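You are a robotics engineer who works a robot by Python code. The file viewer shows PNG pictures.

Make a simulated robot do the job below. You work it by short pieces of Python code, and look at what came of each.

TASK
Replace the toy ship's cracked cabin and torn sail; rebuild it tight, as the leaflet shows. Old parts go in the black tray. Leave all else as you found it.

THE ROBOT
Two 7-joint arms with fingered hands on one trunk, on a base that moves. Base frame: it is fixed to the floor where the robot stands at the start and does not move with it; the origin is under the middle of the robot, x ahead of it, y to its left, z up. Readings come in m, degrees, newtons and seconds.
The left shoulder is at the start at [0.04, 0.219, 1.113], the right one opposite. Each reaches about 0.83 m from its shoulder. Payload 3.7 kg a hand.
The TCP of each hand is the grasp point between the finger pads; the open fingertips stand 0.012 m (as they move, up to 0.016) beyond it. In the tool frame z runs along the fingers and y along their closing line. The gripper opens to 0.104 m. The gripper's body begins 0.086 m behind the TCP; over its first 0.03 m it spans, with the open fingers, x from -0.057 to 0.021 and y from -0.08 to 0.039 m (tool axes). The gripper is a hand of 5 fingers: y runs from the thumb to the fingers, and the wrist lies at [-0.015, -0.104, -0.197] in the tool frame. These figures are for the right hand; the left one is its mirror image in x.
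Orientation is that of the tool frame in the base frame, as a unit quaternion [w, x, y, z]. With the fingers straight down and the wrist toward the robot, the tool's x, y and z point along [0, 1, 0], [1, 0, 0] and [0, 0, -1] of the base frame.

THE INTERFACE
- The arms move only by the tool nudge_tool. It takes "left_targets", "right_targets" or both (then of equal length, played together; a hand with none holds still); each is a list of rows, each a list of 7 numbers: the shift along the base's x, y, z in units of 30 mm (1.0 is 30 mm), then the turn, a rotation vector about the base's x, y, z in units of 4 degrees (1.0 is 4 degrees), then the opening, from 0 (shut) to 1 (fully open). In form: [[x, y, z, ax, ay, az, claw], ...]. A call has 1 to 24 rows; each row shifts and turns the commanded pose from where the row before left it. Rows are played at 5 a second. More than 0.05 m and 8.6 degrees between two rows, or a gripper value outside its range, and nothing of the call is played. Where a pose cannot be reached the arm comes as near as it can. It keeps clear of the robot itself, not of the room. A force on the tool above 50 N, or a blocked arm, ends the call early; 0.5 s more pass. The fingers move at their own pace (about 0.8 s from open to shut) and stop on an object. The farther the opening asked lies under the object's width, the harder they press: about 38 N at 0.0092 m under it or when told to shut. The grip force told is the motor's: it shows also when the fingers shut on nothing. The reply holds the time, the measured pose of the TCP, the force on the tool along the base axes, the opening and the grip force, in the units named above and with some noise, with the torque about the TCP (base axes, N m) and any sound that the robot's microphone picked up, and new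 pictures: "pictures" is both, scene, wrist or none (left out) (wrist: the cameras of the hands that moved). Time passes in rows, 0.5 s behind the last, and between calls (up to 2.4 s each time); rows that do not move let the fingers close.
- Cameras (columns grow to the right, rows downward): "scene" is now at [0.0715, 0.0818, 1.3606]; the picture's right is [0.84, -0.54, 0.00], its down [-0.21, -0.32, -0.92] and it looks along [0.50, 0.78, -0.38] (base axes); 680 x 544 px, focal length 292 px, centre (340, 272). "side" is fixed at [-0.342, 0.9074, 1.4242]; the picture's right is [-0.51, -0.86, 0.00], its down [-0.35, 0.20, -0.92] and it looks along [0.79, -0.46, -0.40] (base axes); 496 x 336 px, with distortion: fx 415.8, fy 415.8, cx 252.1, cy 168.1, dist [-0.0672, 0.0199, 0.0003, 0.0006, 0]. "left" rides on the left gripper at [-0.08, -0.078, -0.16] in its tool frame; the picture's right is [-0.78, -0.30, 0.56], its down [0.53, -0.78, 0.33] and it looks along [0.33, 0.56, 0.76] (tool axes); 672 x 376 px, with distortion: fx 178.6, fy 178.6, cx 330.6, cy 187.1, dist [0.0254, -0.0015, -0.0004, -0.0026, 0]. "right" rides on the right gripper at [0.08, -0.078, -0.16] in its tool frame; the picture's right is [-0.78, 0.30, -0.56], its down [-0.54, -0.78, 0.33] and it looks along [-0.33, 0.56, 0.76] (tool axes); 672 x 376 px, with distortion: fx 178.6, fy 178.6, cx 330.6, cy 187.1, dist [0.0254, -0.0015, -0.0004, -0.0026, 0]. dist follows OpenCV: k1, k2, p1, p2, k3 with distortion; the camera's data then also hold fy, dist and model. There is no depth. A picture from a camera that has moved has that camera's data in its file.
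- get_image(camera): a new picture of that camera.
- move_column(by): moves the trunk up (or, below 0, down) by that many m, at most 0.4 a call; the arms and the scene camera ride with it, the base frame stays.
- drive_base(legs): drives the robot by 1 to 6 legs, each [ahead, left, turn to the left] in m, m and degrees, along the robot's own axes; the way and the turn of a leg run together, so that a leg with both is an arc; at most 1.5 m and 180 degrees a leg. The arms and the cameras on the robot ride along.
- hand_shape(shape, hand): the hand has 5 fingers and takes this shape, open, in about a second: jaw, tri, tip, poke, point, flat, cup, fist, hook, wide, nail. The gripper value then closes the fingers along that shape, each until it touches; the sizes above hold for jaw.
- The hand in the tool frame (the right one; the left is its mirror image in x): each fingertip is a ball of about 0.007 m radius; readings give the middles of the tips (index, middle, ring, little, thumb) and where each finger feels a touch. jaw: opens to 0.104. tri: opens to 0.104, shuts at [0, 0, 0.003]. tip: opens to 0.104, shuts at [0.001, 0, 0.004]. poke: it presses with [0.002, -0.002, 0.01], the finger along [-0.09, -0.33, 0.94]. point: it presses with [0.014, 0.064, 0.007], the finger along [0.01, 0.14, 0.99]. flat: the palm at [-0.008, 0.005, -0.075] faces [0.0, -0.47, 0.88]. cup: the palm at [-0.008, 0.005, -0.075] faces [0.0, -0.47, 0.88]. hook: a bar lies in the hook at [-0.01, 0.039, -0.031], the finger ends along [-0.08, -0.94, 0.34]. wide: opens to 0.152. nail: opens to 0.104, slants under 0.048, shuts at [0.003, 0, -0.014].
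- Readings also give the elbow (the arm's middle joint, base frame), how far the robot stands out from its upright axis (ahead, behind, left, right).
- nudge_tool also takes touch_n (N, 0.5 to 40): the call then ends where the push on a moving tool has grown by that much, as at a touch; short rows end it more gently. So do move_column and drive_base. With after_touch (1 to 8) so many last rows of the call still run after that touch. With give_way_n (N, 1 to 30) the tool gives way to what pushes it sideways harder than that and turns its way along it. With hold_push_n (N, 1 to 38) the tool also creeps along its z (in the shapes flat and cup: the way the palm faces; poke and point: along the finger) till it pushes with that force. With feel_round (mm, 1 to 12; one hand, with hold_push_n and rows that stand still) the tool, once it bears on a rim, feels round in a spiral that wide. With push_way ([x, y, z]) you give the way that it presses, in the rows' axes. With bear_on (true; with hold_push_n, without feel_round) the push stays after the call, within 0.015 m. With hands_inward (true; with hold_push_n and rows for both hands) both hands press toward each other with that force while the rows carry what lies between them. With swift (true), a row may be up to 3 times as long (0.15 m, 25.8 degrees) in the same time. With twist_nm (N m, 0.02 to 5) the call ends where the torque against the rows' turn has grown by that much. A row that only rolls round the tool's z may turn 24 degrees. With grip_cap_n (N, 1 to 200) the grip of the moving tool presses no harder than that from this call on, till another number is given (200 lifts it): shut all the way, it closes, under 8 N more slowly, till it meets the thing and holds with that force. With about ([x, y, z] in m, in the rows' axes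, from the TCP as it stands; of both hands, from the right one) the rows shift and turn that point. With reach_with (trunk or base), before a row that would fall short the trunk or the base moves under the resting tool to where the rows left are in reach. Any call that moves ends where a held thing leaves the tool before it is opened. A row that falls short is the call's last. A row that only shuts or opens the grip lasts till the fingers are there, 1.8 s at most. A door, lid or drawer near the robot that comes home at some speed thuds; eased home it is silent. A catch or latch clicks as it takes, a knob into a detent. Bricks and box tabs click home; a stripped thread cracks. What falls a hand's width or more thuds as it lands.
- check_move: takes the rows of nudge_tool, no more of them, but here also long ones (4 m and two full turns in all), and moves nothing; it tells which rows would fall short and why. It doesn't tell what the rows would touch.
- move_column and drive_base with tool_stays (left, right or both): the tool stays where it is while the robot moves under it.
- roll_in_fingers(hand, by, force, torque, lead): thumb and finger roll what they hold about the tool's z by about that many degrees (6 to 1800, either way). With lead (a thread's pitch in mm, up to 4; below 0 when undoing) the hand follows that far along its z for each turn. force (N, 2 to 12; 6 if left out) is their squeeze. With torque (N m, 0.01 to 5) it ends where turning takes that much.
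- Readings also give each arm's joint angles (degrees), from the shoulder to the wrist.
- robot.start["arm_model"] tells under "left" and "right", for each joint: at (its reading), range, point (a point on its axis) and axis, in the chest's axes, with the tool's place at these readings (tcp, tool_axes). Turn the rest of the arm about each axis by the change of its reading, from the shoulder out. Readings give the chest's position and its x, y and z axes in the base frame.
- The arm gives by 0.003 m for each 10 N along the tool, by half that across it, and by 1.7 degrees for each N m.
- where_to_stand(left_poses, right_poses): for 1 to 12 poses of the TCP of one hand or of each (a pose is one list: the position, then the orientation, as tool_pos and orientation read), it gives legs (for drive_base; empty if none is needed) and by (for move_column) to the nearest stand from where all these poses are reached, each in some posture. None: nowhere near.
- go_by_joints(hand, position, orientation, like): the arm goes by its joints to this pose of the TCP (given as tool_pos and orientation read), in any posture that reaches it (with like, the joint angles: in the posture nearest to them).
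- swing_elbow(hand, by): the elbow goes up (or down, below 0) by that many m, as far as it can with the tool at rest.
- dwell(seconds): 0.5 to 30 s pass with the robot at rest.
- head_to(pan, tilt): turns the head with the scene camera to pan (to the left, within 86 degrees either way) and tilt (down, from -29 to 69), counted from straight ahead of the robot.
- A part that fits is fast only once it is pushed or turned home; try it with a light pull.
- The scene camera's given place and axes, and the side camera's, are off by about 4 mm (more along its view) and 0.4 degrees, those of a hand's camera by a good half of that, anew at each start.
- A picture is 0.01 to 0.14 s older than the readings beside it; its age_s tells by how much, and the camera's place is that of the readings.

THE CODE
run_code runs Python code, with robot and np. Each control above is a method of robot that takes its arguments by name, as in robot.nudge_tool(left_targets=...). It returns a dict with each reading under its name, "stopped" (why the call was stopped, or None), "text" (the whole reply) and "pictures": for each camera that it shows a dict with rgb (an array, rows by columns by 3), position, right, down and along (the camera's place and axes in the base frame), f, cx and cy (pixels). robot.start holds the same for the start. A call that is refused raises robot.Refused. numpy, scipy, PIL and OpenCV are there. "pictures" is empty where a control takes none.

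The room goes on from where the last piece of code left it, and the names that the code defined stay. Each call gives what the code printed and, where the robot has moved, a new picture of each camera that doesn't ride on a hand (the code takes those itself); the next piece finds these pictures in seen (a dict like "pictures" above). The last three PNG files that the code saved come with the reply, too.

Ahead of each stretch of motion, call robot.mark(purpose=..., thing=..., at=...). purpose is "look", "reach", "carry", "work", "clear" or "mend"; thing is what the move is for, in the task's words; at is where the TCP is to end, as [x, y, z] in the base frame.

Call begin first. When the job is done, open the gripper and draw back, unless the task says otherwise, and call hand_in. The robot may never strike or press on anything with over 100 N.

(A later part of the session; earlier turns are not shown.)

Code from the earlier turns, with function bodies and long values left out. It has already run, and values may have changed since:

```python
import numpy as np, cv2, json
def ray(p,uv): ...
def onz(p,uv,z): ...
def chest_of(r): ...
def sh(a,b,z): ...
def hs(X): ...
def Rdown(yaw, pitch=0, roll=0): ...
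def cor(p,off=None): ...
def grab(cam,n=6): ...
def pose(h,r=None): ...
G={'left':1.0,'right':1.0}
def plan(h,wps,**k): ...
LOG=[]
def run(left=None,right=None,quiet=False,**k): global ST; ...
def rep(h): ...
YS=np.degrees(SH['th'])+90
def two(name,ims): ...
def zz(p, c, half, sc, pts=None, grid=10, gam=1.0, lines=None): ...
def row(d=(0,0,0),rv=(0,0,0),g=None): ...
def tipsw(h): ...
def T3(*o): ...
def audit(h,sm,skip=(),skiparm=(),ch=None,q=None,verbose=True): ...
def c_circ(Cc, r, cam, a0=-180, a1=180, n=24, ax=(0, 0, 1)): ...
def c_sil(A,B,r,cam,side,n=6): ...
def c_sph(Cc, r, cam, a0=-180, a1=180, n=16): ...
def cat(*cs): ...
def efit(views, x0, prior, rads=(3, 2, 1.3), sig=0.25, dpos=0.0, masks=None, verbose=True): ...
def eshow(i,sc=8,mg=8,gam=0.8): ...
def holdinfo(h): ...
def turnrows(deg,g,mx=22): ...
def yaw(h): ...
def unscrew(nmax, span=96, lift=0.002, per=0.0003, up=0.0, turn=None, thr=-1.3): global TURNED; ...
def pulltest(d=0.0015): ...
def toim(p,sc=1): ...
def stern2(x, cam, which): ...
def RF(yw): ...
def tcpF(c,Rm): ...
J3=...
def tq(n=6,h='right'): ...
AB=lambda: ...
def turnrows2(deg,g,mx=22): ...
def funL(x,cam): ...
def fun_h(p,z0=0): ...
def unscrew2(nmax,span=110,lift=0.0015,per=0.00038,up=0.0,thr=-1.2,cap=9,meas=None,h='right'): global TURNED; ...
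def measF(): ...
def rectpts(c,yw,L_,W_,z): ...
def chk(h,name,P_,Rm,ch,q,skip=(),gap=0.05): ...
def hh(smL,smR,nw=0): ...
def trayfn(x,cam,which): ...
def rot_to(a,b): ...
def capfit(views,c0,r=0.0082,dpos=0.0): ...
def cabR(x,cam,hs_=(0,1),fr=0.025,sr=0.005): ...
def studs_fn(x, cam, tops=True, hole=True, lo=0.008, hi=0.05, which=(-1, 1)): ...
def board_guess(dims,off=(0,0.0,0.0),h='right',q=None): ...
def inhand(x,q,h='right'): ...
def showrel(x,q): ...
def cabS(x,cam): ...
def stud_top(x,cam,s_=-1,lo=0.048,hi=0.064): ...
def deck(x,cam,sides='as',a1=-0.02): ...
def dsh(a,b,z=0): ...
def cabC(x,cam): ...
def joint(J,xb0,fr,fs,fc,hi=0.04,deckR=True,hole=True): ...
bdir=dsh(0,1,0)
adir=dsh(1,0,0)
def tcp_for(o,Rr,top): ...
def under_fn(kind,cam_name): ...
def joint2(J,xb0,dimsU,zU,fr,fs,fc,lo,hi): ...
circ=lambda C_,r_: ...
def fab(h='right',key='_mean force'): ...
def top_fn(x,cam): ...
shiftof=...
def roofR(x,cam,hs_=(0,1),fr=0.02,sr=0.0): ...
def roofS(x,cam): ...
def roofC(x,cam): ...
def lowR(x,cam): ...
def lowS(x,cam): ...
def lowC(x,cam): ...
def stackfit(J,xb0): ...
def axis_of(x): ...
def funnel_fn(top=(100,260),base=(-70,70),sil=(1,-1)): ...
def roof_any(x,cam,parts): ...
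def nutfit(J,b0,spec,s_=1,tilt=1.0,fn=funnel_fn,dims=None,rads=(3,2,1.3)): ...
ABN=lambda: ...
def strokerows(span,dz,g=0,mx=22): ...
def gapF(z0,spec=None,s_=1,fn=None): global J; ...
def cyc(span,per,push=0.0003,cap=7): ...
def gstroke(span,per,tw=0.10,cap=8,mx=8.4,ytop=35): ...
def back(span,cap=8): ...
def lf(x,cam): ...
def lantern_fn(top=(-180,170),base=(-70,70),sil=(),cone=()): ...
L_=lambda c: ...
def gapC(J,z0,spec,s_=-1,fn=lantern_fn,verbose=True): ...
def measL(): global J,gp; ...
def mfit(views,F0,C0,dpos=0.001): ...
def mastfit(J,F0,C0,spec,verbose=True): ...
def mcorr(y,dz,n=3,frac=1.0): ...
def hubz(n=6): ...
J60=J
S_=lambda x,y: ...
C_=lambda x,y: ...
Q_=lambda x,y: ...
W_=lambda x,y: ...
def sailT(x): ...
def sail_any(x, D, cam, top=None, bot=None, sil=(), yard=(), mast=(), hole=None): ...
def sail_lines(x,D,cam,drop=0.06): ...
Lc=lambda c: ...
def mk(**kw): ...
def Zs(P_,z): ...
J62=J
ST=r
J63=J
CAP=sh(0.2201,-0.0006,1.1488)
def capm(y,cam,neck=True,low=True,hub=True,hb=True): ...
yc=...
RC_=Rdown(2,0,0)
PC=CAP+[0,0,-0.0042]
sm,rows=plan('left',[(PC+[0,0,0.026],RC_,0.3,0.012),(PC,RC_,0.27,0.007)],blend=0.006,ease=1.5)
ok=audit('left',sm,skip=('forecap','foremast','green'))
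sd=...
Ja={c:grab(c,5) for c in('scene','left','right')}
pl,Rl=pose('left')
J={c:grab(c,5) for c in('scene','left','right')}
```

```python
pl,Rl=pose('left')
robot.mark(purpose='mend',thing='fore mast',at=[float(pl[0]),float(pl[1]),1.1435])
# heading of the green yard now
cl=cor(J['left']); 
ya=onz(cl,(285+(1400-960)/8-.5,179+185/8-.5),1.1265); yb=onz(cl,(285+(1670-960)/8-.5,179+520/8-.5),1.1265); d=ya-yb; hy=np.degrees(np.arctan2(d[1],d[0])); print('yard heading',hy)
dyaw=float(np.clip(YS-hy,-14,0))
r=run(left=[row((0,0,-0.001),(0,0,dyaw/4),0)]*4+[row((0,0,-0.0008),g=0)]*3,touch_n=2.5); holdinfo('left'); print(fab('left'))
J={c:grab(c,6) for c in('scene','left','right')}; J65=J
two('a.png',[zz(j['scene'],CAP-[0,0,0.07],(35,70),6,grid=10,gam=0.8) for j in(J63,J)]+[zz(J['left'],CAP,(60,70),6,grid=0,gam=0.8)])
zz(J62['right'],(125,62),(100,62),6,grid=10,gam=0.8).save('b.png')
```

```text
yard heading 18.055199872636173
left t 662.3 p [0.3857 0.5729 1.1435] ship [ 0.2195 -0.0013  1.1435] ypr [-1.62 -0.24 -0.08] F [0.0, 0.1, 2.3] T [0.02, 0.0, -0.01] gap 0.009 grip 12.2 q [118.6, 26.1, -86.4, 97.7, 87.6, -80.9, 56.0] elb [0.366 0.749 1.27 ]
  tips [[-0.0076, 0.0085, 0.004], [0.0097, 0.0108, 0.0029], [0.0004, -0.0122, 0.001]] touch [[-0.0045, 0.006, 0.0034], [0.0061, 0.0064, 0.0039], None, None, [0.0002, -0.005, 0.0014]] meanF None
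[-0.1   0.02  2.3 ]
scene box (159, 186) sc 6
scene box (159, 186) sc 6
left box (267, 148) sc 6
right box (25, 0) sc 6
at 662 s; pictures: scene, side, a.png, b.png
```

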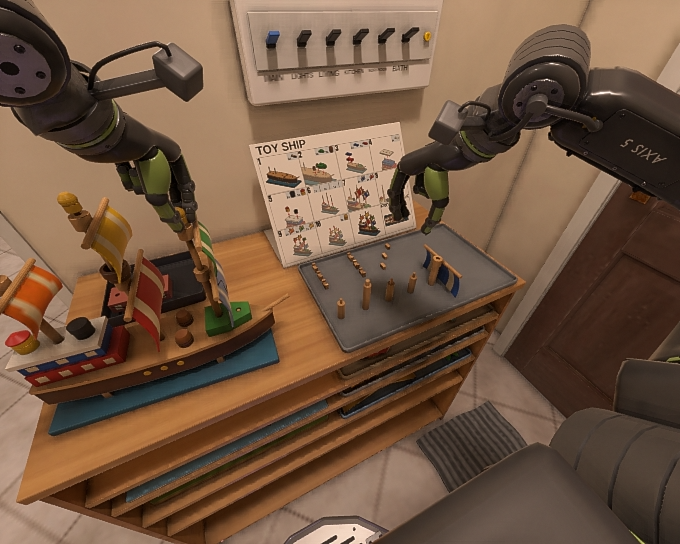

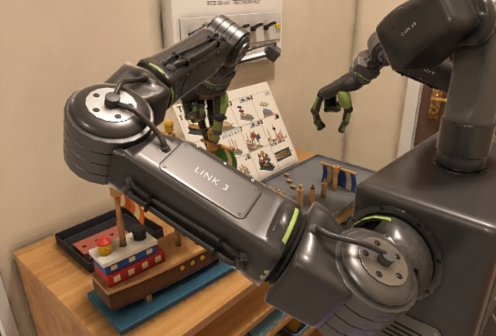

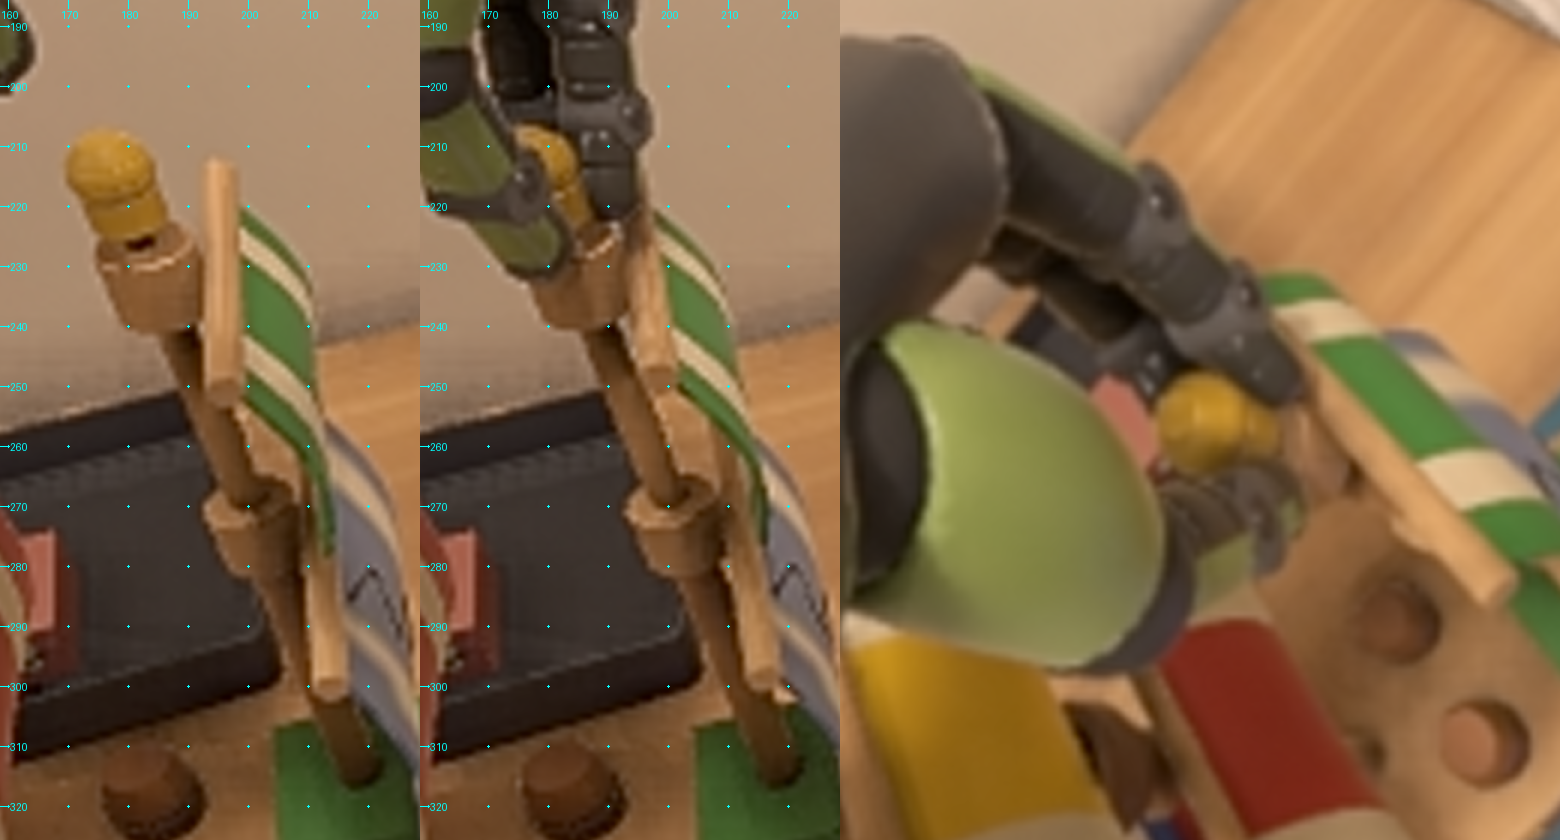

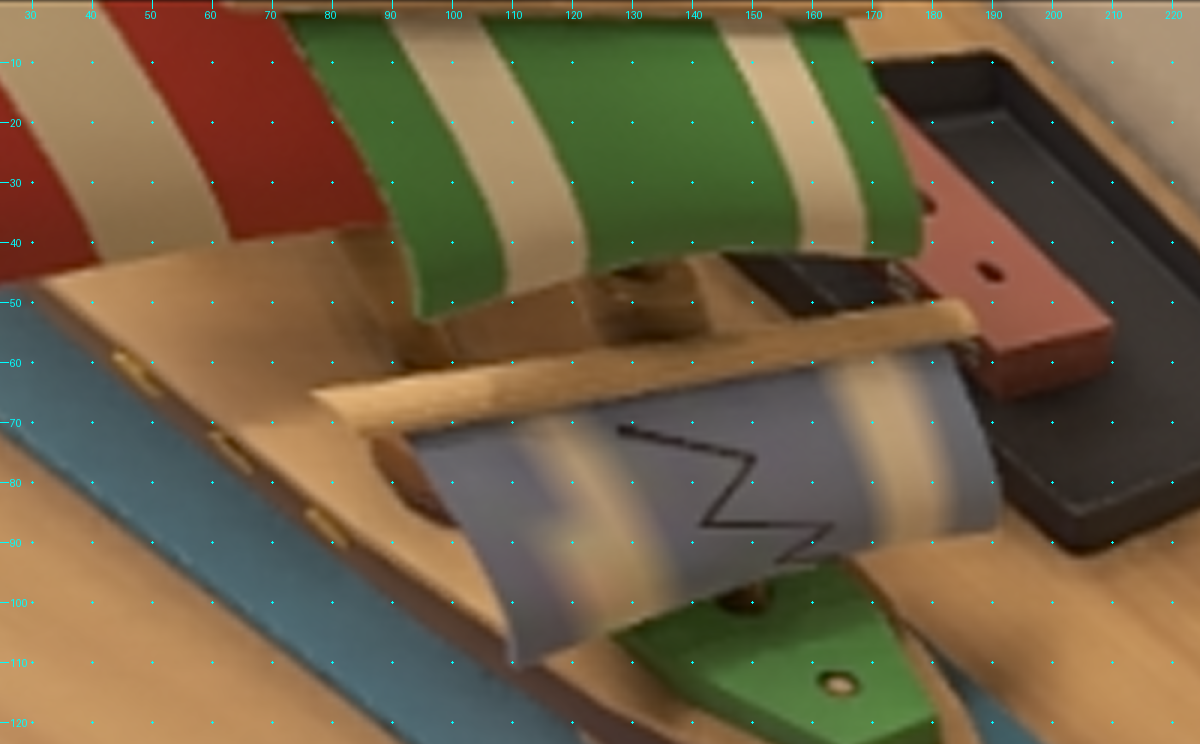

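```python
def onplane(p,uv,P0,nrm):
    o,d=ray(cor(p),np.array(uv,float)); return o+d*((P0-o)@nrm)/(d@nrm)
R62=J62['right']; L60=J60['left']
W=lambda x,y:(25+x/6-.5,y/6-.5); V=lambda x,y:(420+x/6-.5,y/6-.5)
print('green foot stb');T3((R62,W(425,319)),(L60,V(1163,686)))
print('green foot port');T3((R62,W(921,257)),(L60,V(490,468)))
print('stripe s out');T3((R62,W(507,294)),(L60,V(1060,621)))
print('stripe s in');T3((R62,W(587,274)),(L60,V(942,568)))
print('stripe p out');T3((R62,W(867,255)),(L60,V(562,470)))
for x_,y_ in((650,261),(700,255),(750,252)): print('foot mid',hs(onplane(R62,W(x_,y_),sh(0.241,0,0),adir)))
Z_=lambda x,y:(159+x/6-.5,186+y/6-.5)
for x_,y_ in((243,402),(275,428),(300,455),(318,485),(327,520),(330,555)): print('green leech',hs(onplane(J63['scene'],Z_(x_,y_),sh(0,-0.045,0),bdir)))
for x_,y_ in((240,208),(280,240),(305,275),(315,310)): print('green port leech',hs(onplane(J63['scene'],Z_(x_,y_),sh(0,0.044,0),bdir)))
print('torn yard top mid',hs(onplane(R62,W(660,345),sh(0.2335,0,0),adir)),hs(onplane(R62,W(660,393),sh(0.2335,0,0),adir)))
zz(J63['scene'],(222,300),(25,50),9,grid=10).save('c.png')
```

```text
green foot stb
   [0.3468 0.5409 1.0685] ship [ 0.2411 -0.0468  1.0685] [[-0.6, 0.2], [-0.7, -0.5]]
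green foot port
   [0.4369 0.5629 1.0688] ship [0.2416 0.0459 1.0688] [[-0.5, 0.4], [-0.5, -0.6]]
stripe s out
   [0.3596 0.5432 1.0724] ship [ 0.242  -0.0338  1.0724] [[-0.5, 0.2], [-0.6, -0.5]]
stripe s in
   [0.3731 0.5465 1.0748] ship [ 0.2421 -0.02    1.0748] [[-0.1, 0.1], [-0.1, -0.1]]
stripe p out
   [0.425  0.5593 1.0718] ship [0.2422 0.0336 1.0718] [[-0.2, 0.1], [-0.2, -0.2]]
foot mid [ 0.241  -0.0081  1.075 ]
foot mid [0.241  0.0011 1.0752]
foot mid [0.241  0.0106 1.0746]
green leech [ 0.2356 -0.045   1.1135]
green leech [ 0.2397 -0.045   1.1051]
green leech [ 0.2424 -0.045   1.0966]
green leech [ 0.2437 -0.045   1.0874]
green leech [ 0.2427 -0.045   1.0771]
green leech [ 0.2405 -0.045   1.0668]
green port leech [0.2361 0.044  1.1102]
green port leech [0.2425 0.044  1.0993]
green port leech [0.2453 0.044  1.0878]
green port leech [0.2447 0.044  1.0769]
torn yard top mid [ 0.2335 -0.0069  1.0479] [ 0.2335 -0.0099  1.0359]
scene box (197, 250) sc 9
at 662 s; pictures: c.png
```

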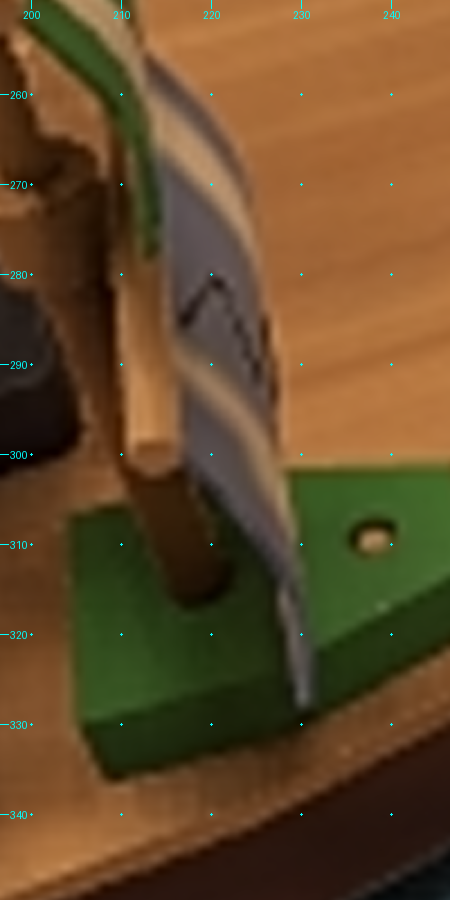

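```python
FM=sh(0.2201,-0.0007,0)
RH=Rdown(YS,0,-90); print(RH)
PH=Zs(FM,1.0608)-RH@np.array([0.001,0,0.0035])
robot.mark(purpose='reach',thing='fore mast',at=[float(v) for v in PH])
ch=chest_of(ST); q=np.array(ST['right_joint angles']); print(q)
G['right']=1.0
wps=[(sh(0.36,-0.03,1.085),Rdown(YS+3,0,-65),0.45),(PH+adir*0.085,RH,0.25),(PH+adir*0.058,RH,0.22,0.015)]
sm,rows=plan('right',wps,w=8,blend=0.02); ok=audit('right',sm); pl,Rl=pose('left'); print(ok,hh([(pl,Rl,0.09)],sm),hh([(pl,Rl,0.09)],[(PH,RH,0.1)]))
chk('right','hold',PH,RH,ch,audit.q,('green','foremast','bluesail'),gap=0.02)
cm=robot.check_move(right_targets=rows); print(cm['text'][:600])
```

```text
[[-0.      0.9704 -0.2414]
 [ 0.      0.2414  0.9704]
 [ 1.      0.     -0.    ]]
[ 132.3   77.  -100.7  121.1  -86.8   80.7 -144.7]
right 16 rows; hand (0.026, 'index', 'green', 15) arm (0.096, 'fore2', 'pegs', 13) ikerr 0.0000 q [  48   54  -57  121 -154   13  -48] margin [38 70 38 18 10 35 29] elbow [ 0.25 -0.06  1.  ]
True 0.072 0.056
  hold       [  48   42  -56  120 -159   22  -49] err 0.000 minmargin J5 5 (0.094, 'fore', 'table') (0.053, 'body', 'hull') [ 0.29 -0.01  0.97]
every row is in reach
right fingertips at the last pose, as now bent (base frame): [[0.428, 0.523, 1.069], [0.428, 0.523, 1.052], [0.41, 0.456, 1.035], [0.41, 0.45, 1.024], [0.378, 0.509, 1.06]]
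at 662 s; pictures: scene, side
```

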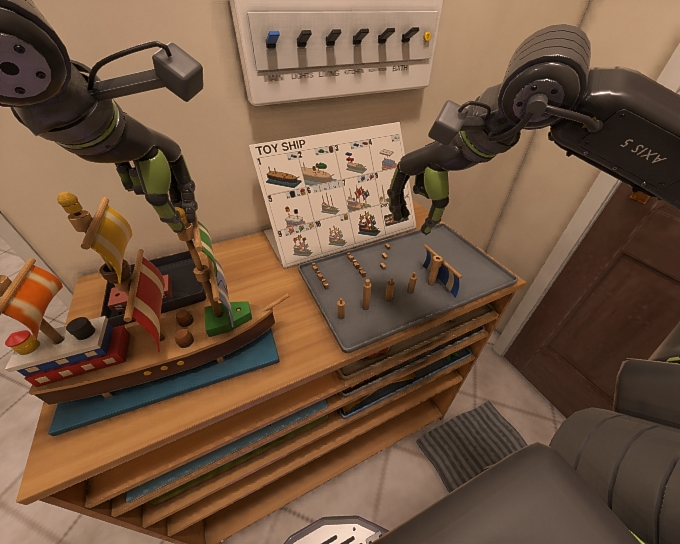

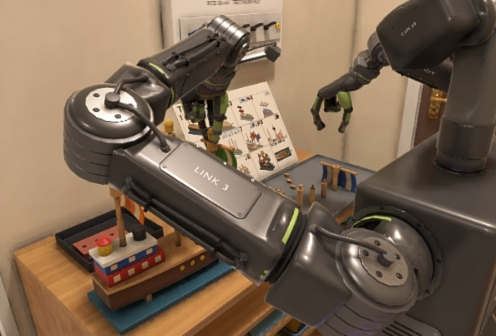

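```python
r=robot.hand_shape(shape='tip',hand='right'); ST=r; LOG.append(r); print(r['right_fingertips'],r['right_finger_gap'])
G['right']=1.0
RH=Rdown(YS-4,0,-90); PH=Zs(FM,1.0608)-RH@np.array([0.001,0,0.0035]); zH=RH[:,2]
wps=[(sh(0.36,-0.035,1.085),Rdown(YS+1,0,-65),0.4),(PH-zH*0.085,RH,0.22),(PH-zH*0.055,RH,0.2,0.015)]
sm,rows=plan('right',wps,w=7.5,blend=0.02); ok=audit('right',sm)
if ok:
    run(right=rows); print(ST['right_fingertips']); rep('left')
    J={c:grab(c,6) for c in('scene','left','right','side')}; J66=J
    toim(J['right'],2).save('a.png')
    two('b.png',[zz(J['scene'],sh(0.26,0,1.06),(70,60),6,grid=0,gam=0.8),zz(J['right'],sh(0.245,0,1.06),(70,60),6,grid=0,gam=0.8)])
```

```text
[[0.001, 0.0584, 0.0019], [-0.0088, -0.0036, -0.0444], [-0.0244, -0.0066, -0.0567], [-0.0362, -0.0091, -0.0615], [0.0002, -0.0589, 0.0013]] 0.092
right 17 rows; hand (0.024, 'index', 'green', 16) arm (0.109, 'fore2', 'pegs', 13) ikerr 0.0000 q [  43   51  -52  125 -162   20  -44] margin [38 69 39 15  2 35 29] elbow [ 0.25 -0.05  0.98]
right t 668.2 p [0.398  0.5143 1.0626] ship [ 0.2793 -0.0035  1.0626] ypr [ 10.04  -0.06 -89.95] F [0.8, -0.1, -0.4] T [-0.03, 0.02, -0.01] gap 0.0219 grip 0.1 q [42.3, 51.9, -50.8, 124.9, -160.1, 19.9, -45.4] elb [ 0.242 -0.047  0.984]
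[[0.0021, 0.0098, 0.0016], [-0.0087, -0.0042, -0.0501], [-0.0254, -0.0076, -0.0581], [-0.0358, -0.0076, -0.0636], [0.0008, -0.0101, 0.001]]
left t 668.2 p [0.3858 0.5734 1.1434] ship [ 0.219  -0.0011  1.1434] ypr [-1.62 -0.24 -0.08] F [-0.5, -0.2, 2.9] T [0.04, 0.01, 0.02] gap 0.0093 grip 11.9 q [118.6, 26.1, -86.4, 97.7, 87.6, -80.9, 56.0] elb [0.364 0.747 1.271]
scene box (156, 199) sc 6
right box (241, 166) sc 6
at 668 s; pictures: scene, side, a.png, b.png
```

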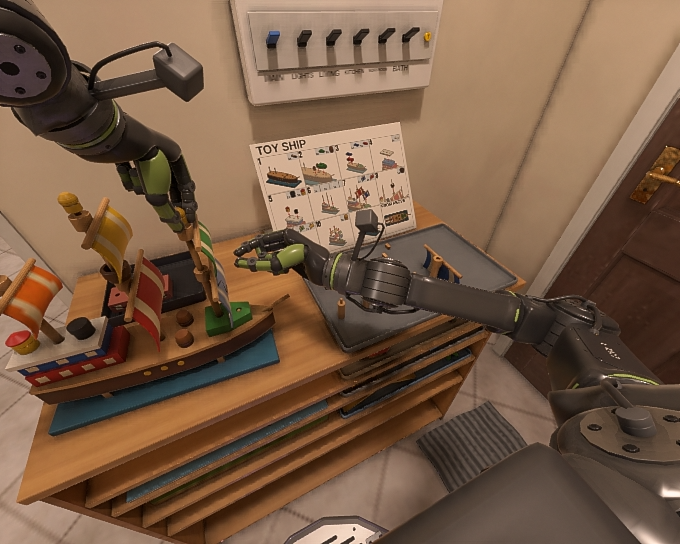

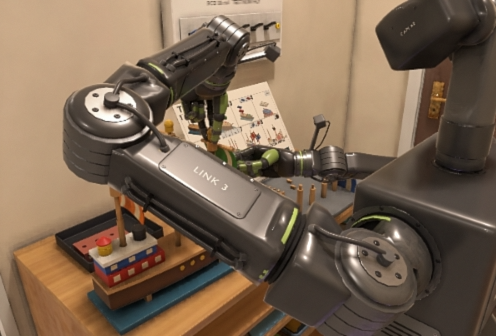

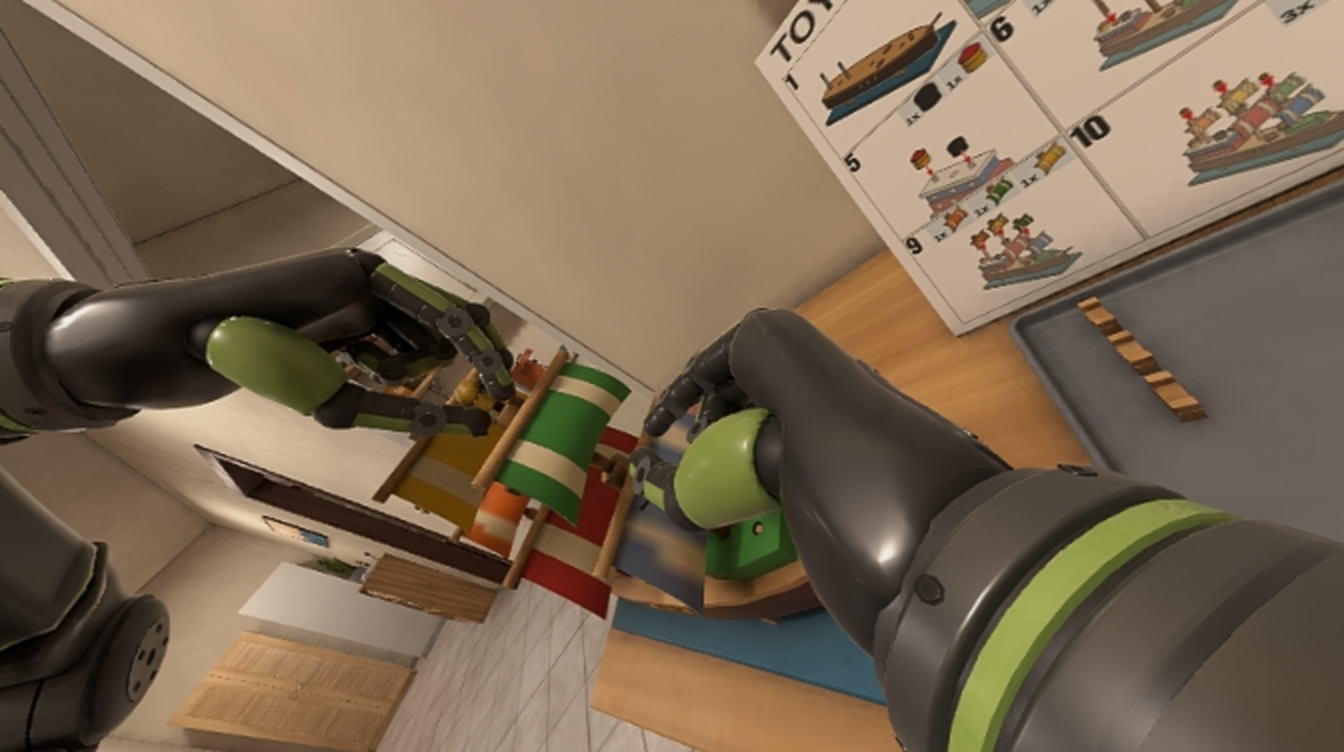

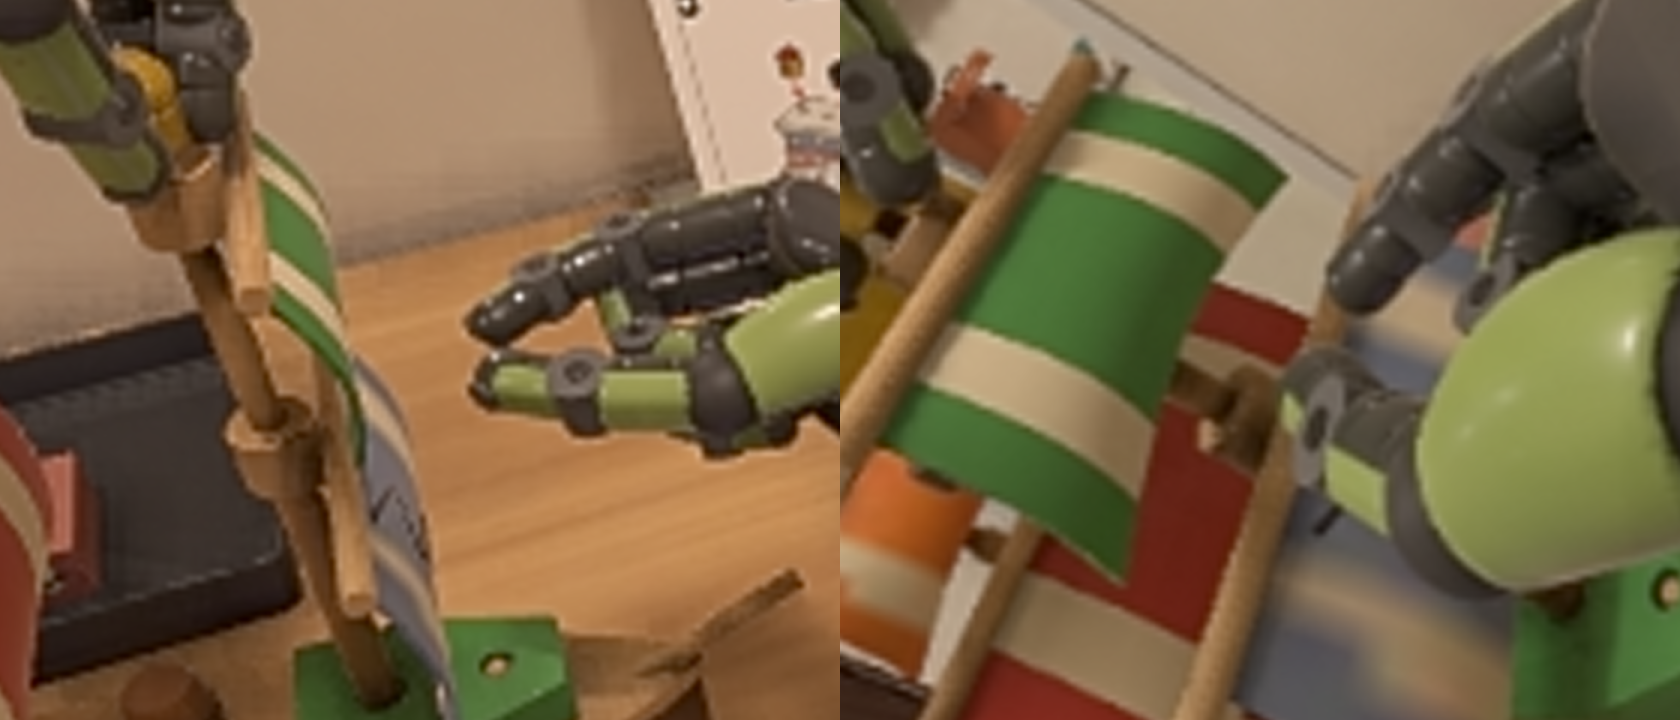

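```python
p,Rm=pose('right'); tw=tipsw('right'); print([hs(t) for t in (tw[0],tw[4])])
Dg=np.array([0.0103,0.009,0.0138,0,0.0038,0.047]); Dt=np.array([0.0103,0.009,0.0138,0,0.0038,0.061])
xg=np.r_[Zs(FM,1.1212),0,0,YS+3]; xt=np.r_[Zs(FM,1.0437),0,0,YS+1]
def both(y,cam,g=None,t=None):
    cs=[]
    if g: cs.append(sail_any(np.r_[y[0],y[1],y[2],0,0,y[4]],Dg,cam,**g))
    if t: cs.append(sail_any(np.r_[y[0],y[1],y[3],0,0,y[5]],Dt,cam,**t))
    return cat(*cs)
yb=lambda l,ins=0.016: [(-l,-ins,1),(-l,-ins,-1),(ins,l,1),(ins,l,-1)]
vs=(J['scene'],lambda y,cam: both(y,cam,g=dict(bot=(-70,60),sil=(-1,),yard=[(-0.044,-0.015,1),(-0.044,-0.015,-1)],mast=[(-0.06,-0.02,0.0043,1),(-0.06,-0.02,0.0043,-1)]),t=dict(top=(-170,60),bot=(-70,40),sil=(-1,),yard=[(-0.058,-0.03,1),(-0.058,-0.03,-1)],mast=[(-0.08,-0.02,0.0057,-1)])))
vr=(J['right'],lambda y,cam: both(y,cam,g=dict(yard=yb(0.044,0.003),mast=[(-0.064,-0.056,0.0043,1),(-0.064,-0.056,0.0043,-1)]),t=dict(yard=[(-0.058,-0.02,1),(-0.058,-0.02,-1)],top=(-150,-60))))
y0=np.r_[FM[:2],1.1212,1.0437,YS+3,YS+1]
for vv in([vs],[vr],[vs,vr]):
    y,sd=efit(vv,y0,[.002,.002,.002,.002,4,4],rads=(3,2,1.3)); print(hs(np.r_[y[:2],0])[:2],y[2:],sd)
circ=lambda c:[c_sph(t,0.007,J[c]['position'],n=30)[0] for t in(tw[0],tw[4])]
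Lc=lambda c: sail_lines(np.r_[y[0],y[1],y[2],0,0,y[4]],Dg,J[c]['position'])+sail_lines(np.r_[y[0],y[1],y[3],0,0,y[5]],Dt,J[c]['position'])+circ(c)
two('c.png',[zz(J['scene'],sh(0.245,0,1.07),(45,45),9,grid=0,gam=0.8,lines=Lc('scene')),zz(J['right'],sh(0.245,0,1.075),(45,45),9,grid=0,gam=0.8,lines=Lc('right'))])
```

```text
[array([0.2784, 0.0064, 1.0647]), array([ 0.2776, -0.0135,  1.0634])]
fit: ['scene 69/86 med 0.24']
[ 0.2199 -0.0001] [ 1.1224  1.0449 17.3743 15.2671] [0.0012 0.0006 0.0008 0.001  0.2914 0.18  ]
fit: ['right 48/66 med 0.25']
[ 0.2195 -0.0008] [ 1.1197  1.0451  3.0432 18.1505] [0.0002 0.0015 0.0002 0.0006 2.2613 0.593 ]
fit: ['scene 62/86 med 0.29', 'right 35/66 med 0.44']
[ 0.22   -0.0009] [ 1.1206  1.045  16.603  15.4736] [0.0001 0.0001 0.0001 0.0001 0.2563 0.1838]
scene box (169, 211) sc 9
right box (255, 175) sc 9
at 668 s; pictures: c.png
```

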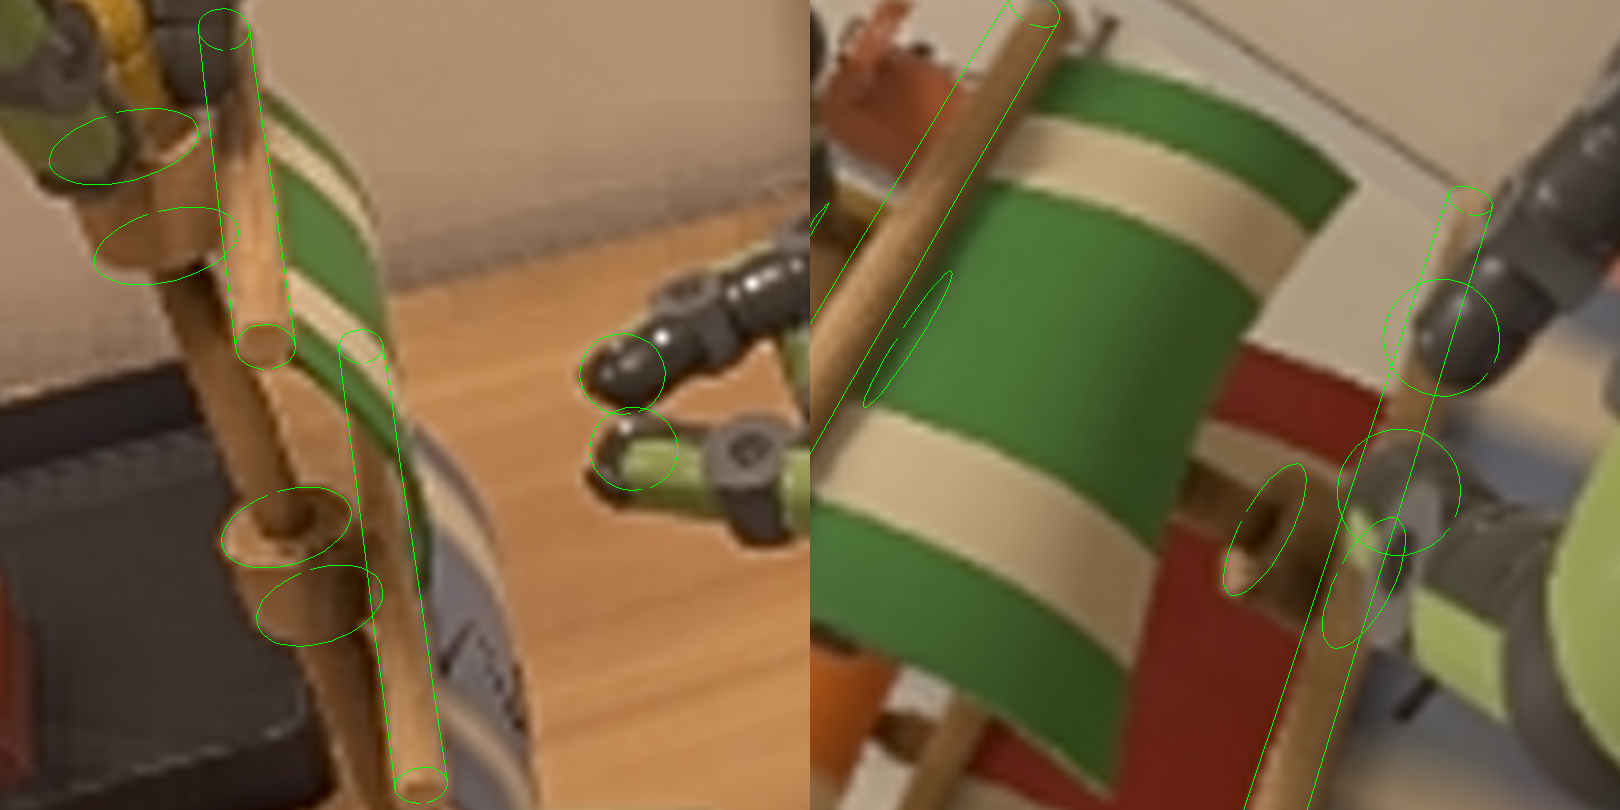

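```python
FM=sh(0.220,-0.0008,0)
oT=np.array([0.0014,0,0.0013])
p,Rm=pose('right'); cur=p+Rm@oT; cur[2]=1.0630
d=Zs(FM,1.0622)-cur; print(d, np.linalg.norm(d))
w=np.array([1.5,3,3.5,3.5,3.5,3.5,3.5,3.5,3,2.5,2,1.2]); w/=w.sum()
rows=[row(d*x,g=0.33) for x in w]
r=run(right=rows,touch_n=2.5); print(ST['right_fingertips'],ST.get('right_touch')); rep('left')
J={c:grab(c,6) for c in('scene','left','right')}
tw=tipsw('right'); print([hs(t) for t in (tw[0],tw[4])])
two('a.png',[zz(J['scene'],sh(0.235,0,1.07),(45,45),9,grid=0,gam=0.8),zz(J['right'],sh(0.235,0,1.075),(45,45),9,grid=0,gam=0.8)])
```

```text
[-0.0115  0.0569 -0.0008] 0.058082582555191206
right t 672.0 p [0.3868 0.5714 1.0588] ship [ 0.2212 -0.0006  1.0588] ypr [ 10.09  -0.11 -90.01] F [-0.5, -0.1, 0.5] T [0.01, -0.01, 0.0] gap 0.0346 grip 0.1 q [34.7, 32.9, -40.9, 122.6, -152.5, 32.0, -66.7] elb [0.26  0.032 0.915]
[[0.0001, 0.0241, 0.0044], [-0.009, -0.0041, -0.047], [-0.0253, -0.0067, -0.0557], [-0.0362, -0.0086, -0.0629], [-0.0003, -0.025, 0.0027]] None
left t 672.0 p [0.3857 0.5723 1.143 ] ship [ 0.2201 -0.0015  1.143 ] ypr [-1.62 -0.24 -0.08] F [0.8, -1.5, 2.6] T [0.02, -0.03, -0.01] gap 0.008 grip 12.1 q [118.7, 26.1, -86.4, 97.7, 87.6, -80.9, 56.0] elb [0.364 0.747 1.271]
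[array([0.2184, 0.0237, 1.0589]), array([ 0.2168, -0.0254,  1.0586])]
scene box (162, 212) sc 9
right box (275, 166) sc 9
at 672 s; pictures: scene, side, a.png
```

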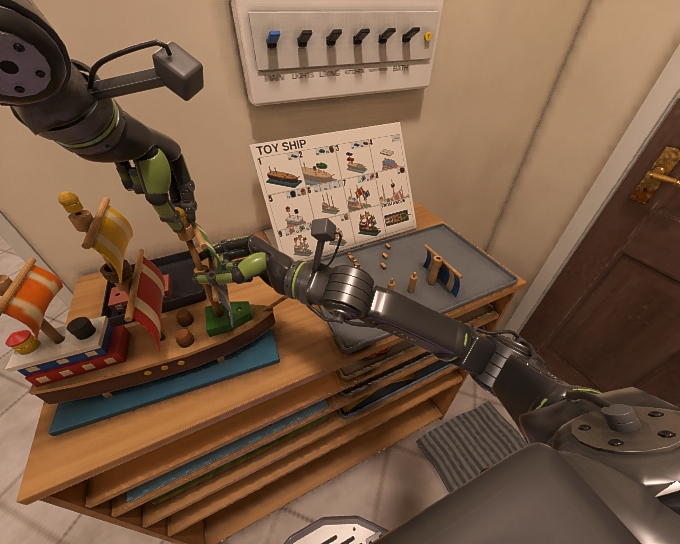

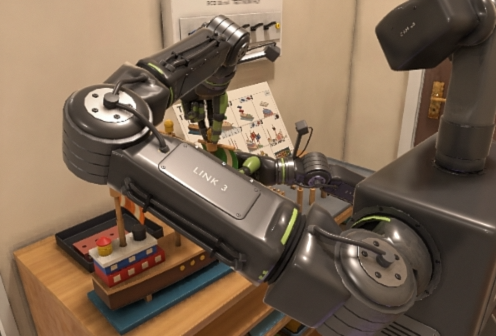

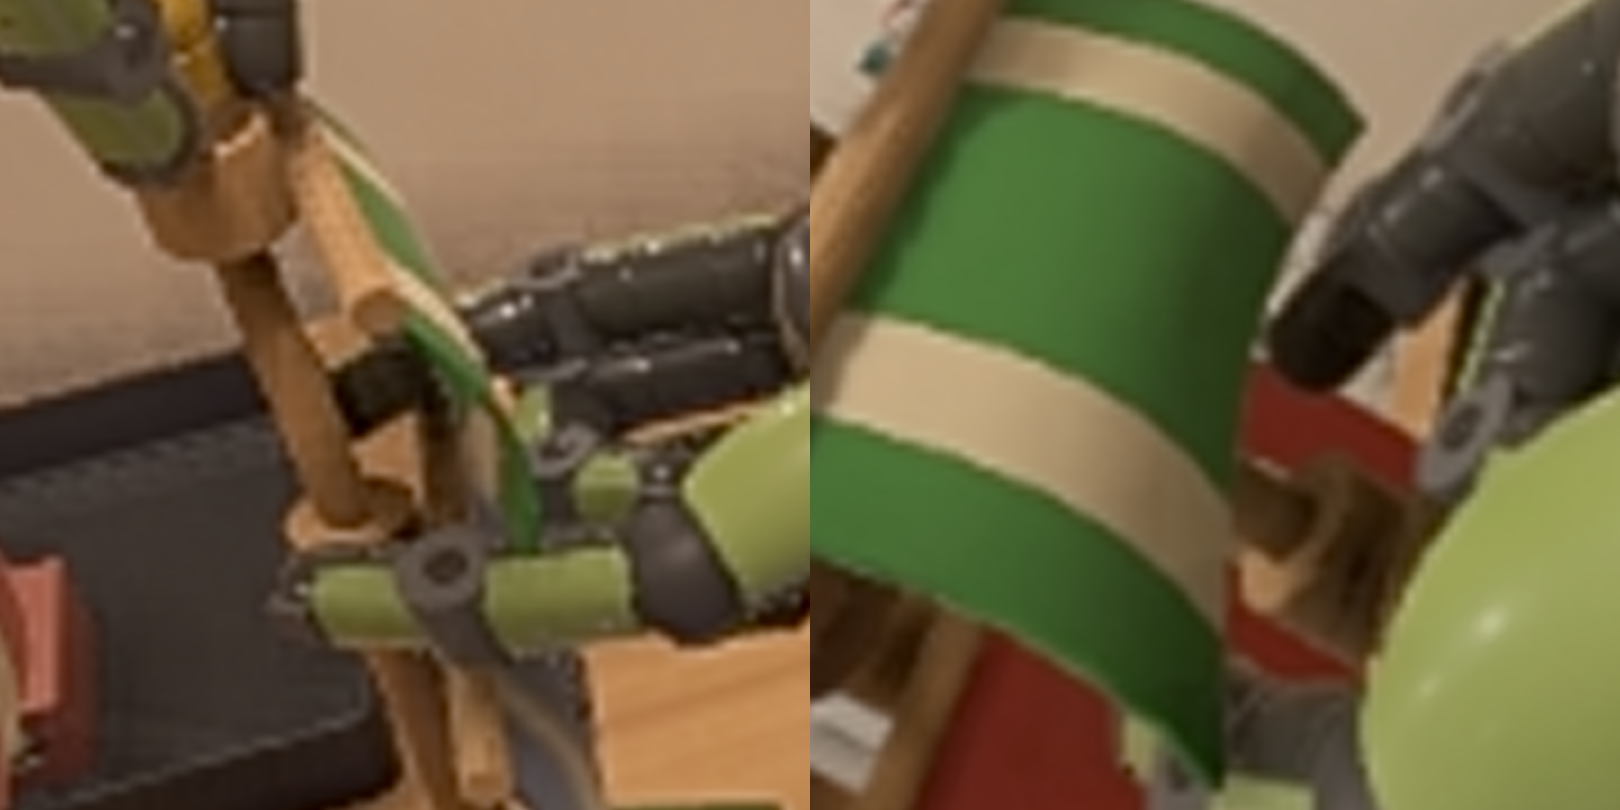

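```python
robot.mark(purpose='work',thing='fore mast',at=[float(v) for v in Zs(FM,1.0608)])
r=run(right=[row(dsh(0.0005,-0.0002,0.0017),g=0.26),row(g=0),row(g=0),row(g=0)],grip_cap_n=10); holdinfo('right'); rep('left'); holdinfo('left')
J={c:grab(c,6) for c in('scene','left','right')}; J67=J
tw=tipsw('right'); print([hs(t) for t in (tw[0],tw[4])])
two('b.png',[zz(J['scene'],sh(0.235,0,1.085),(45,50),8,grid=0,gam=0.8),zz(J['right'],sh(0.235,0,1.095),(60,50),8,grid=0,gam=0.8)])
```

```text
right t 673.4 p [0.3862 0.5704 1.0609] ship [ 0.222  -0.0014  1.0609] ypr [  9.98  -0.11 -90.01] F [-0.5, -0.2, -0.5] T [0.02, 0.07, 0.01] gap 0.0224 grip 4.2 q [34.8, 32.8, -40.8, 122.8, -152.6, 32.4, -66.6] elb [0.26  0.032 0.915]
  tips [[0.0012, 0.0125, 0.0028], [-0.0072, -0.0028, -0.0564], [0.001, -0.0126, 0.0013]] touch [[0.0049, 0.0261, -0.0203], None, None, None, [-0.0064, -0.0112, 0.0003]] meanF [0.31, -0.26, -0.15]
left t 673.4 p [0.3857 0.5723 1.143 ] ship [ 0.2201 -0.0015  1.143 ] ypr [-1.62 -0.24 -0.08] F [-0.1, 0.2, 2.7] T [0.01, -0.03, -0.02] gap 0.0079 grip 11.2 q [118.7, 26.1, -86.4, 97.7, 87.6, -81.0, 56.0] elb [0.364 0.747 1.271]
  tips [[-0.0081, 0.0079, 0.0048], [0.0086, 0.0099, 0.0042], [-0.0006, -0.0116, 0.0028]] touch [[-0.0055, 0.0046, 0.0044], [0.0066, 0.0074, 0.0046], None, None, [0.0, -0.0073, 0.0027]] meanF [-0.16, -0.05, 3.18]
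[array([0.2201, 0.0112, 1.0621]), array([ 0.2199, -0.0139,  1.0619])]
scene box (159, 200) sc 8
right box (245, 149) sc 8
at 673 s; pictures: scene, side, b.png
```

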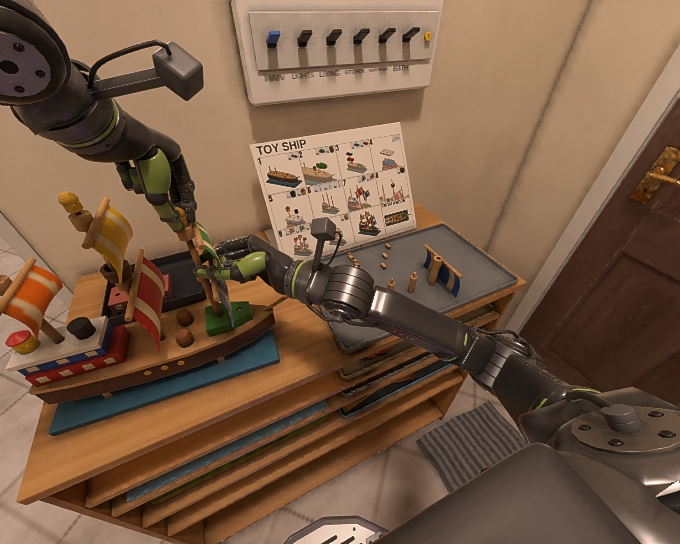

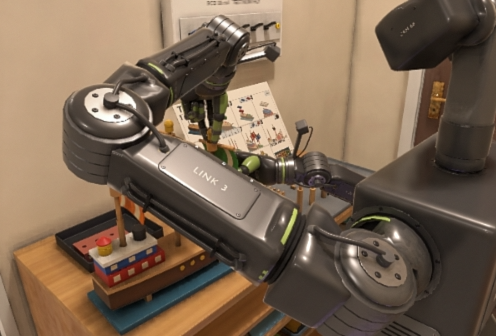

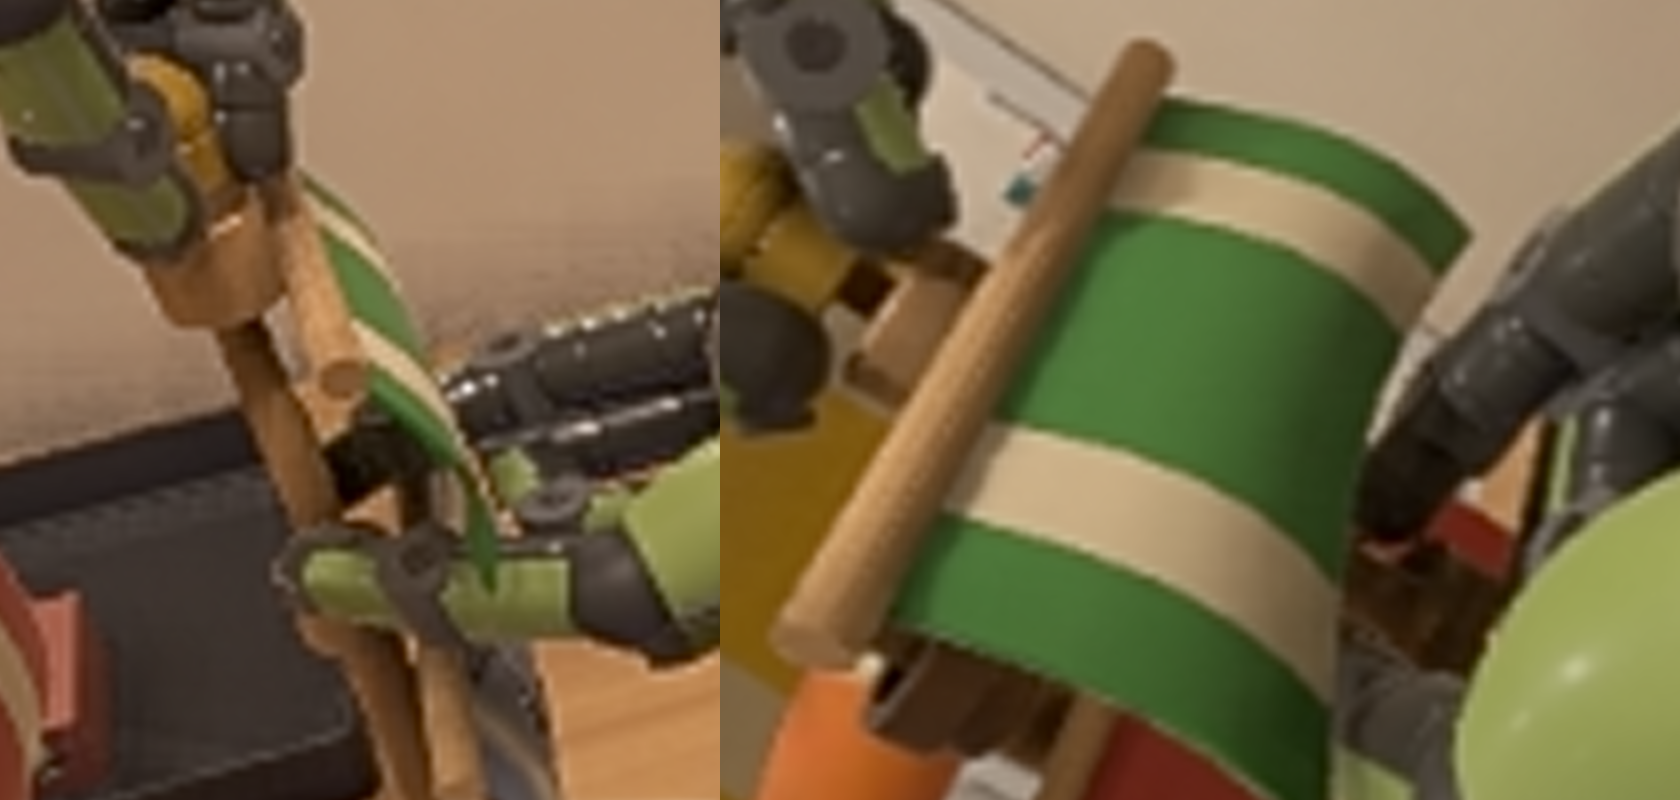

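```python
pl,Rl=pose('left')
robot.mark(purpose='work',thing='fore mast cap',at=[float(pl[0]),float(pl[1]),1.165])
r=run(left=[row(g=0)]+[row((0,0,0.0012),g=0)]*12,touch_n=15,grip_cap_n=15); holdinfo('left'); rep('right'); holdinfo('right')
J={c:grab(c,6) for c in('scene','left','right')}
two('a.png',[zz(J['scene'],sh(0.235,0,1.095),(45,55),8,grid=0,gam=0.8),zz(J['right'],sh(0.225,0,1.11),(70,55),8,grid=0,gam=0.8)])
```

```text
left t 676.5 p [0.3856 0.573  1.1573] ship [ 0.2194 -0.0014  1.1573] ypr [-1.62 -0.24 -0.08] F [1.0, -0.1, 0.2] T [-0.03, 0.01, -0.01] gap 0.0062 grip 14.9 q [120.4, 25.6, -86.5, 95.8, 89.5, -81.4, 54.7] elb [0.36  0.747 1.283]
  extra {'heard': 'pop'}
  tips [[-0.0083, 0.0097, 0.0042], [0.008, 0.011, 0.0043], [-0.0006, -0.0116, 0.0028]] touch [[-0.0048, 0.0061, 0.0043], [0.0038, 0.0074, 0.0046], None, None, [-0.0003, -0.0066, 0.0028]] meanF None
right t 676.5 p [0.3863 0.5704 1.0609] ship [ 0.2221 -0.0013  1.0609] ypr [  9.98  -0.11 -90.01] F [-1.0, -0.2, -1.7] T [0.01, -0.03, -0.03] gap 0.0103 grip 4.4 q [34.8, 32.9, -40.8, 122.8, -152.6, 32.4, -66.6] elb [0.26  0.032 0.915]
  extra {'heard': 'pop'}
  tips [[0.0009, 0.0097, 0.0029], [-0.0086, -0.003, -0.0572], [0.0005, -0.0107, 0.0035]] touch [[0.0016, 0.0036, 0.0042], None, None, None, [-0.0005, -0.0058, 0.0035]] meanF None
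scene box (157, 189) sc 8
right box (217, 139) sc 8
at 677 s; pictures: scene, side, a.png
```

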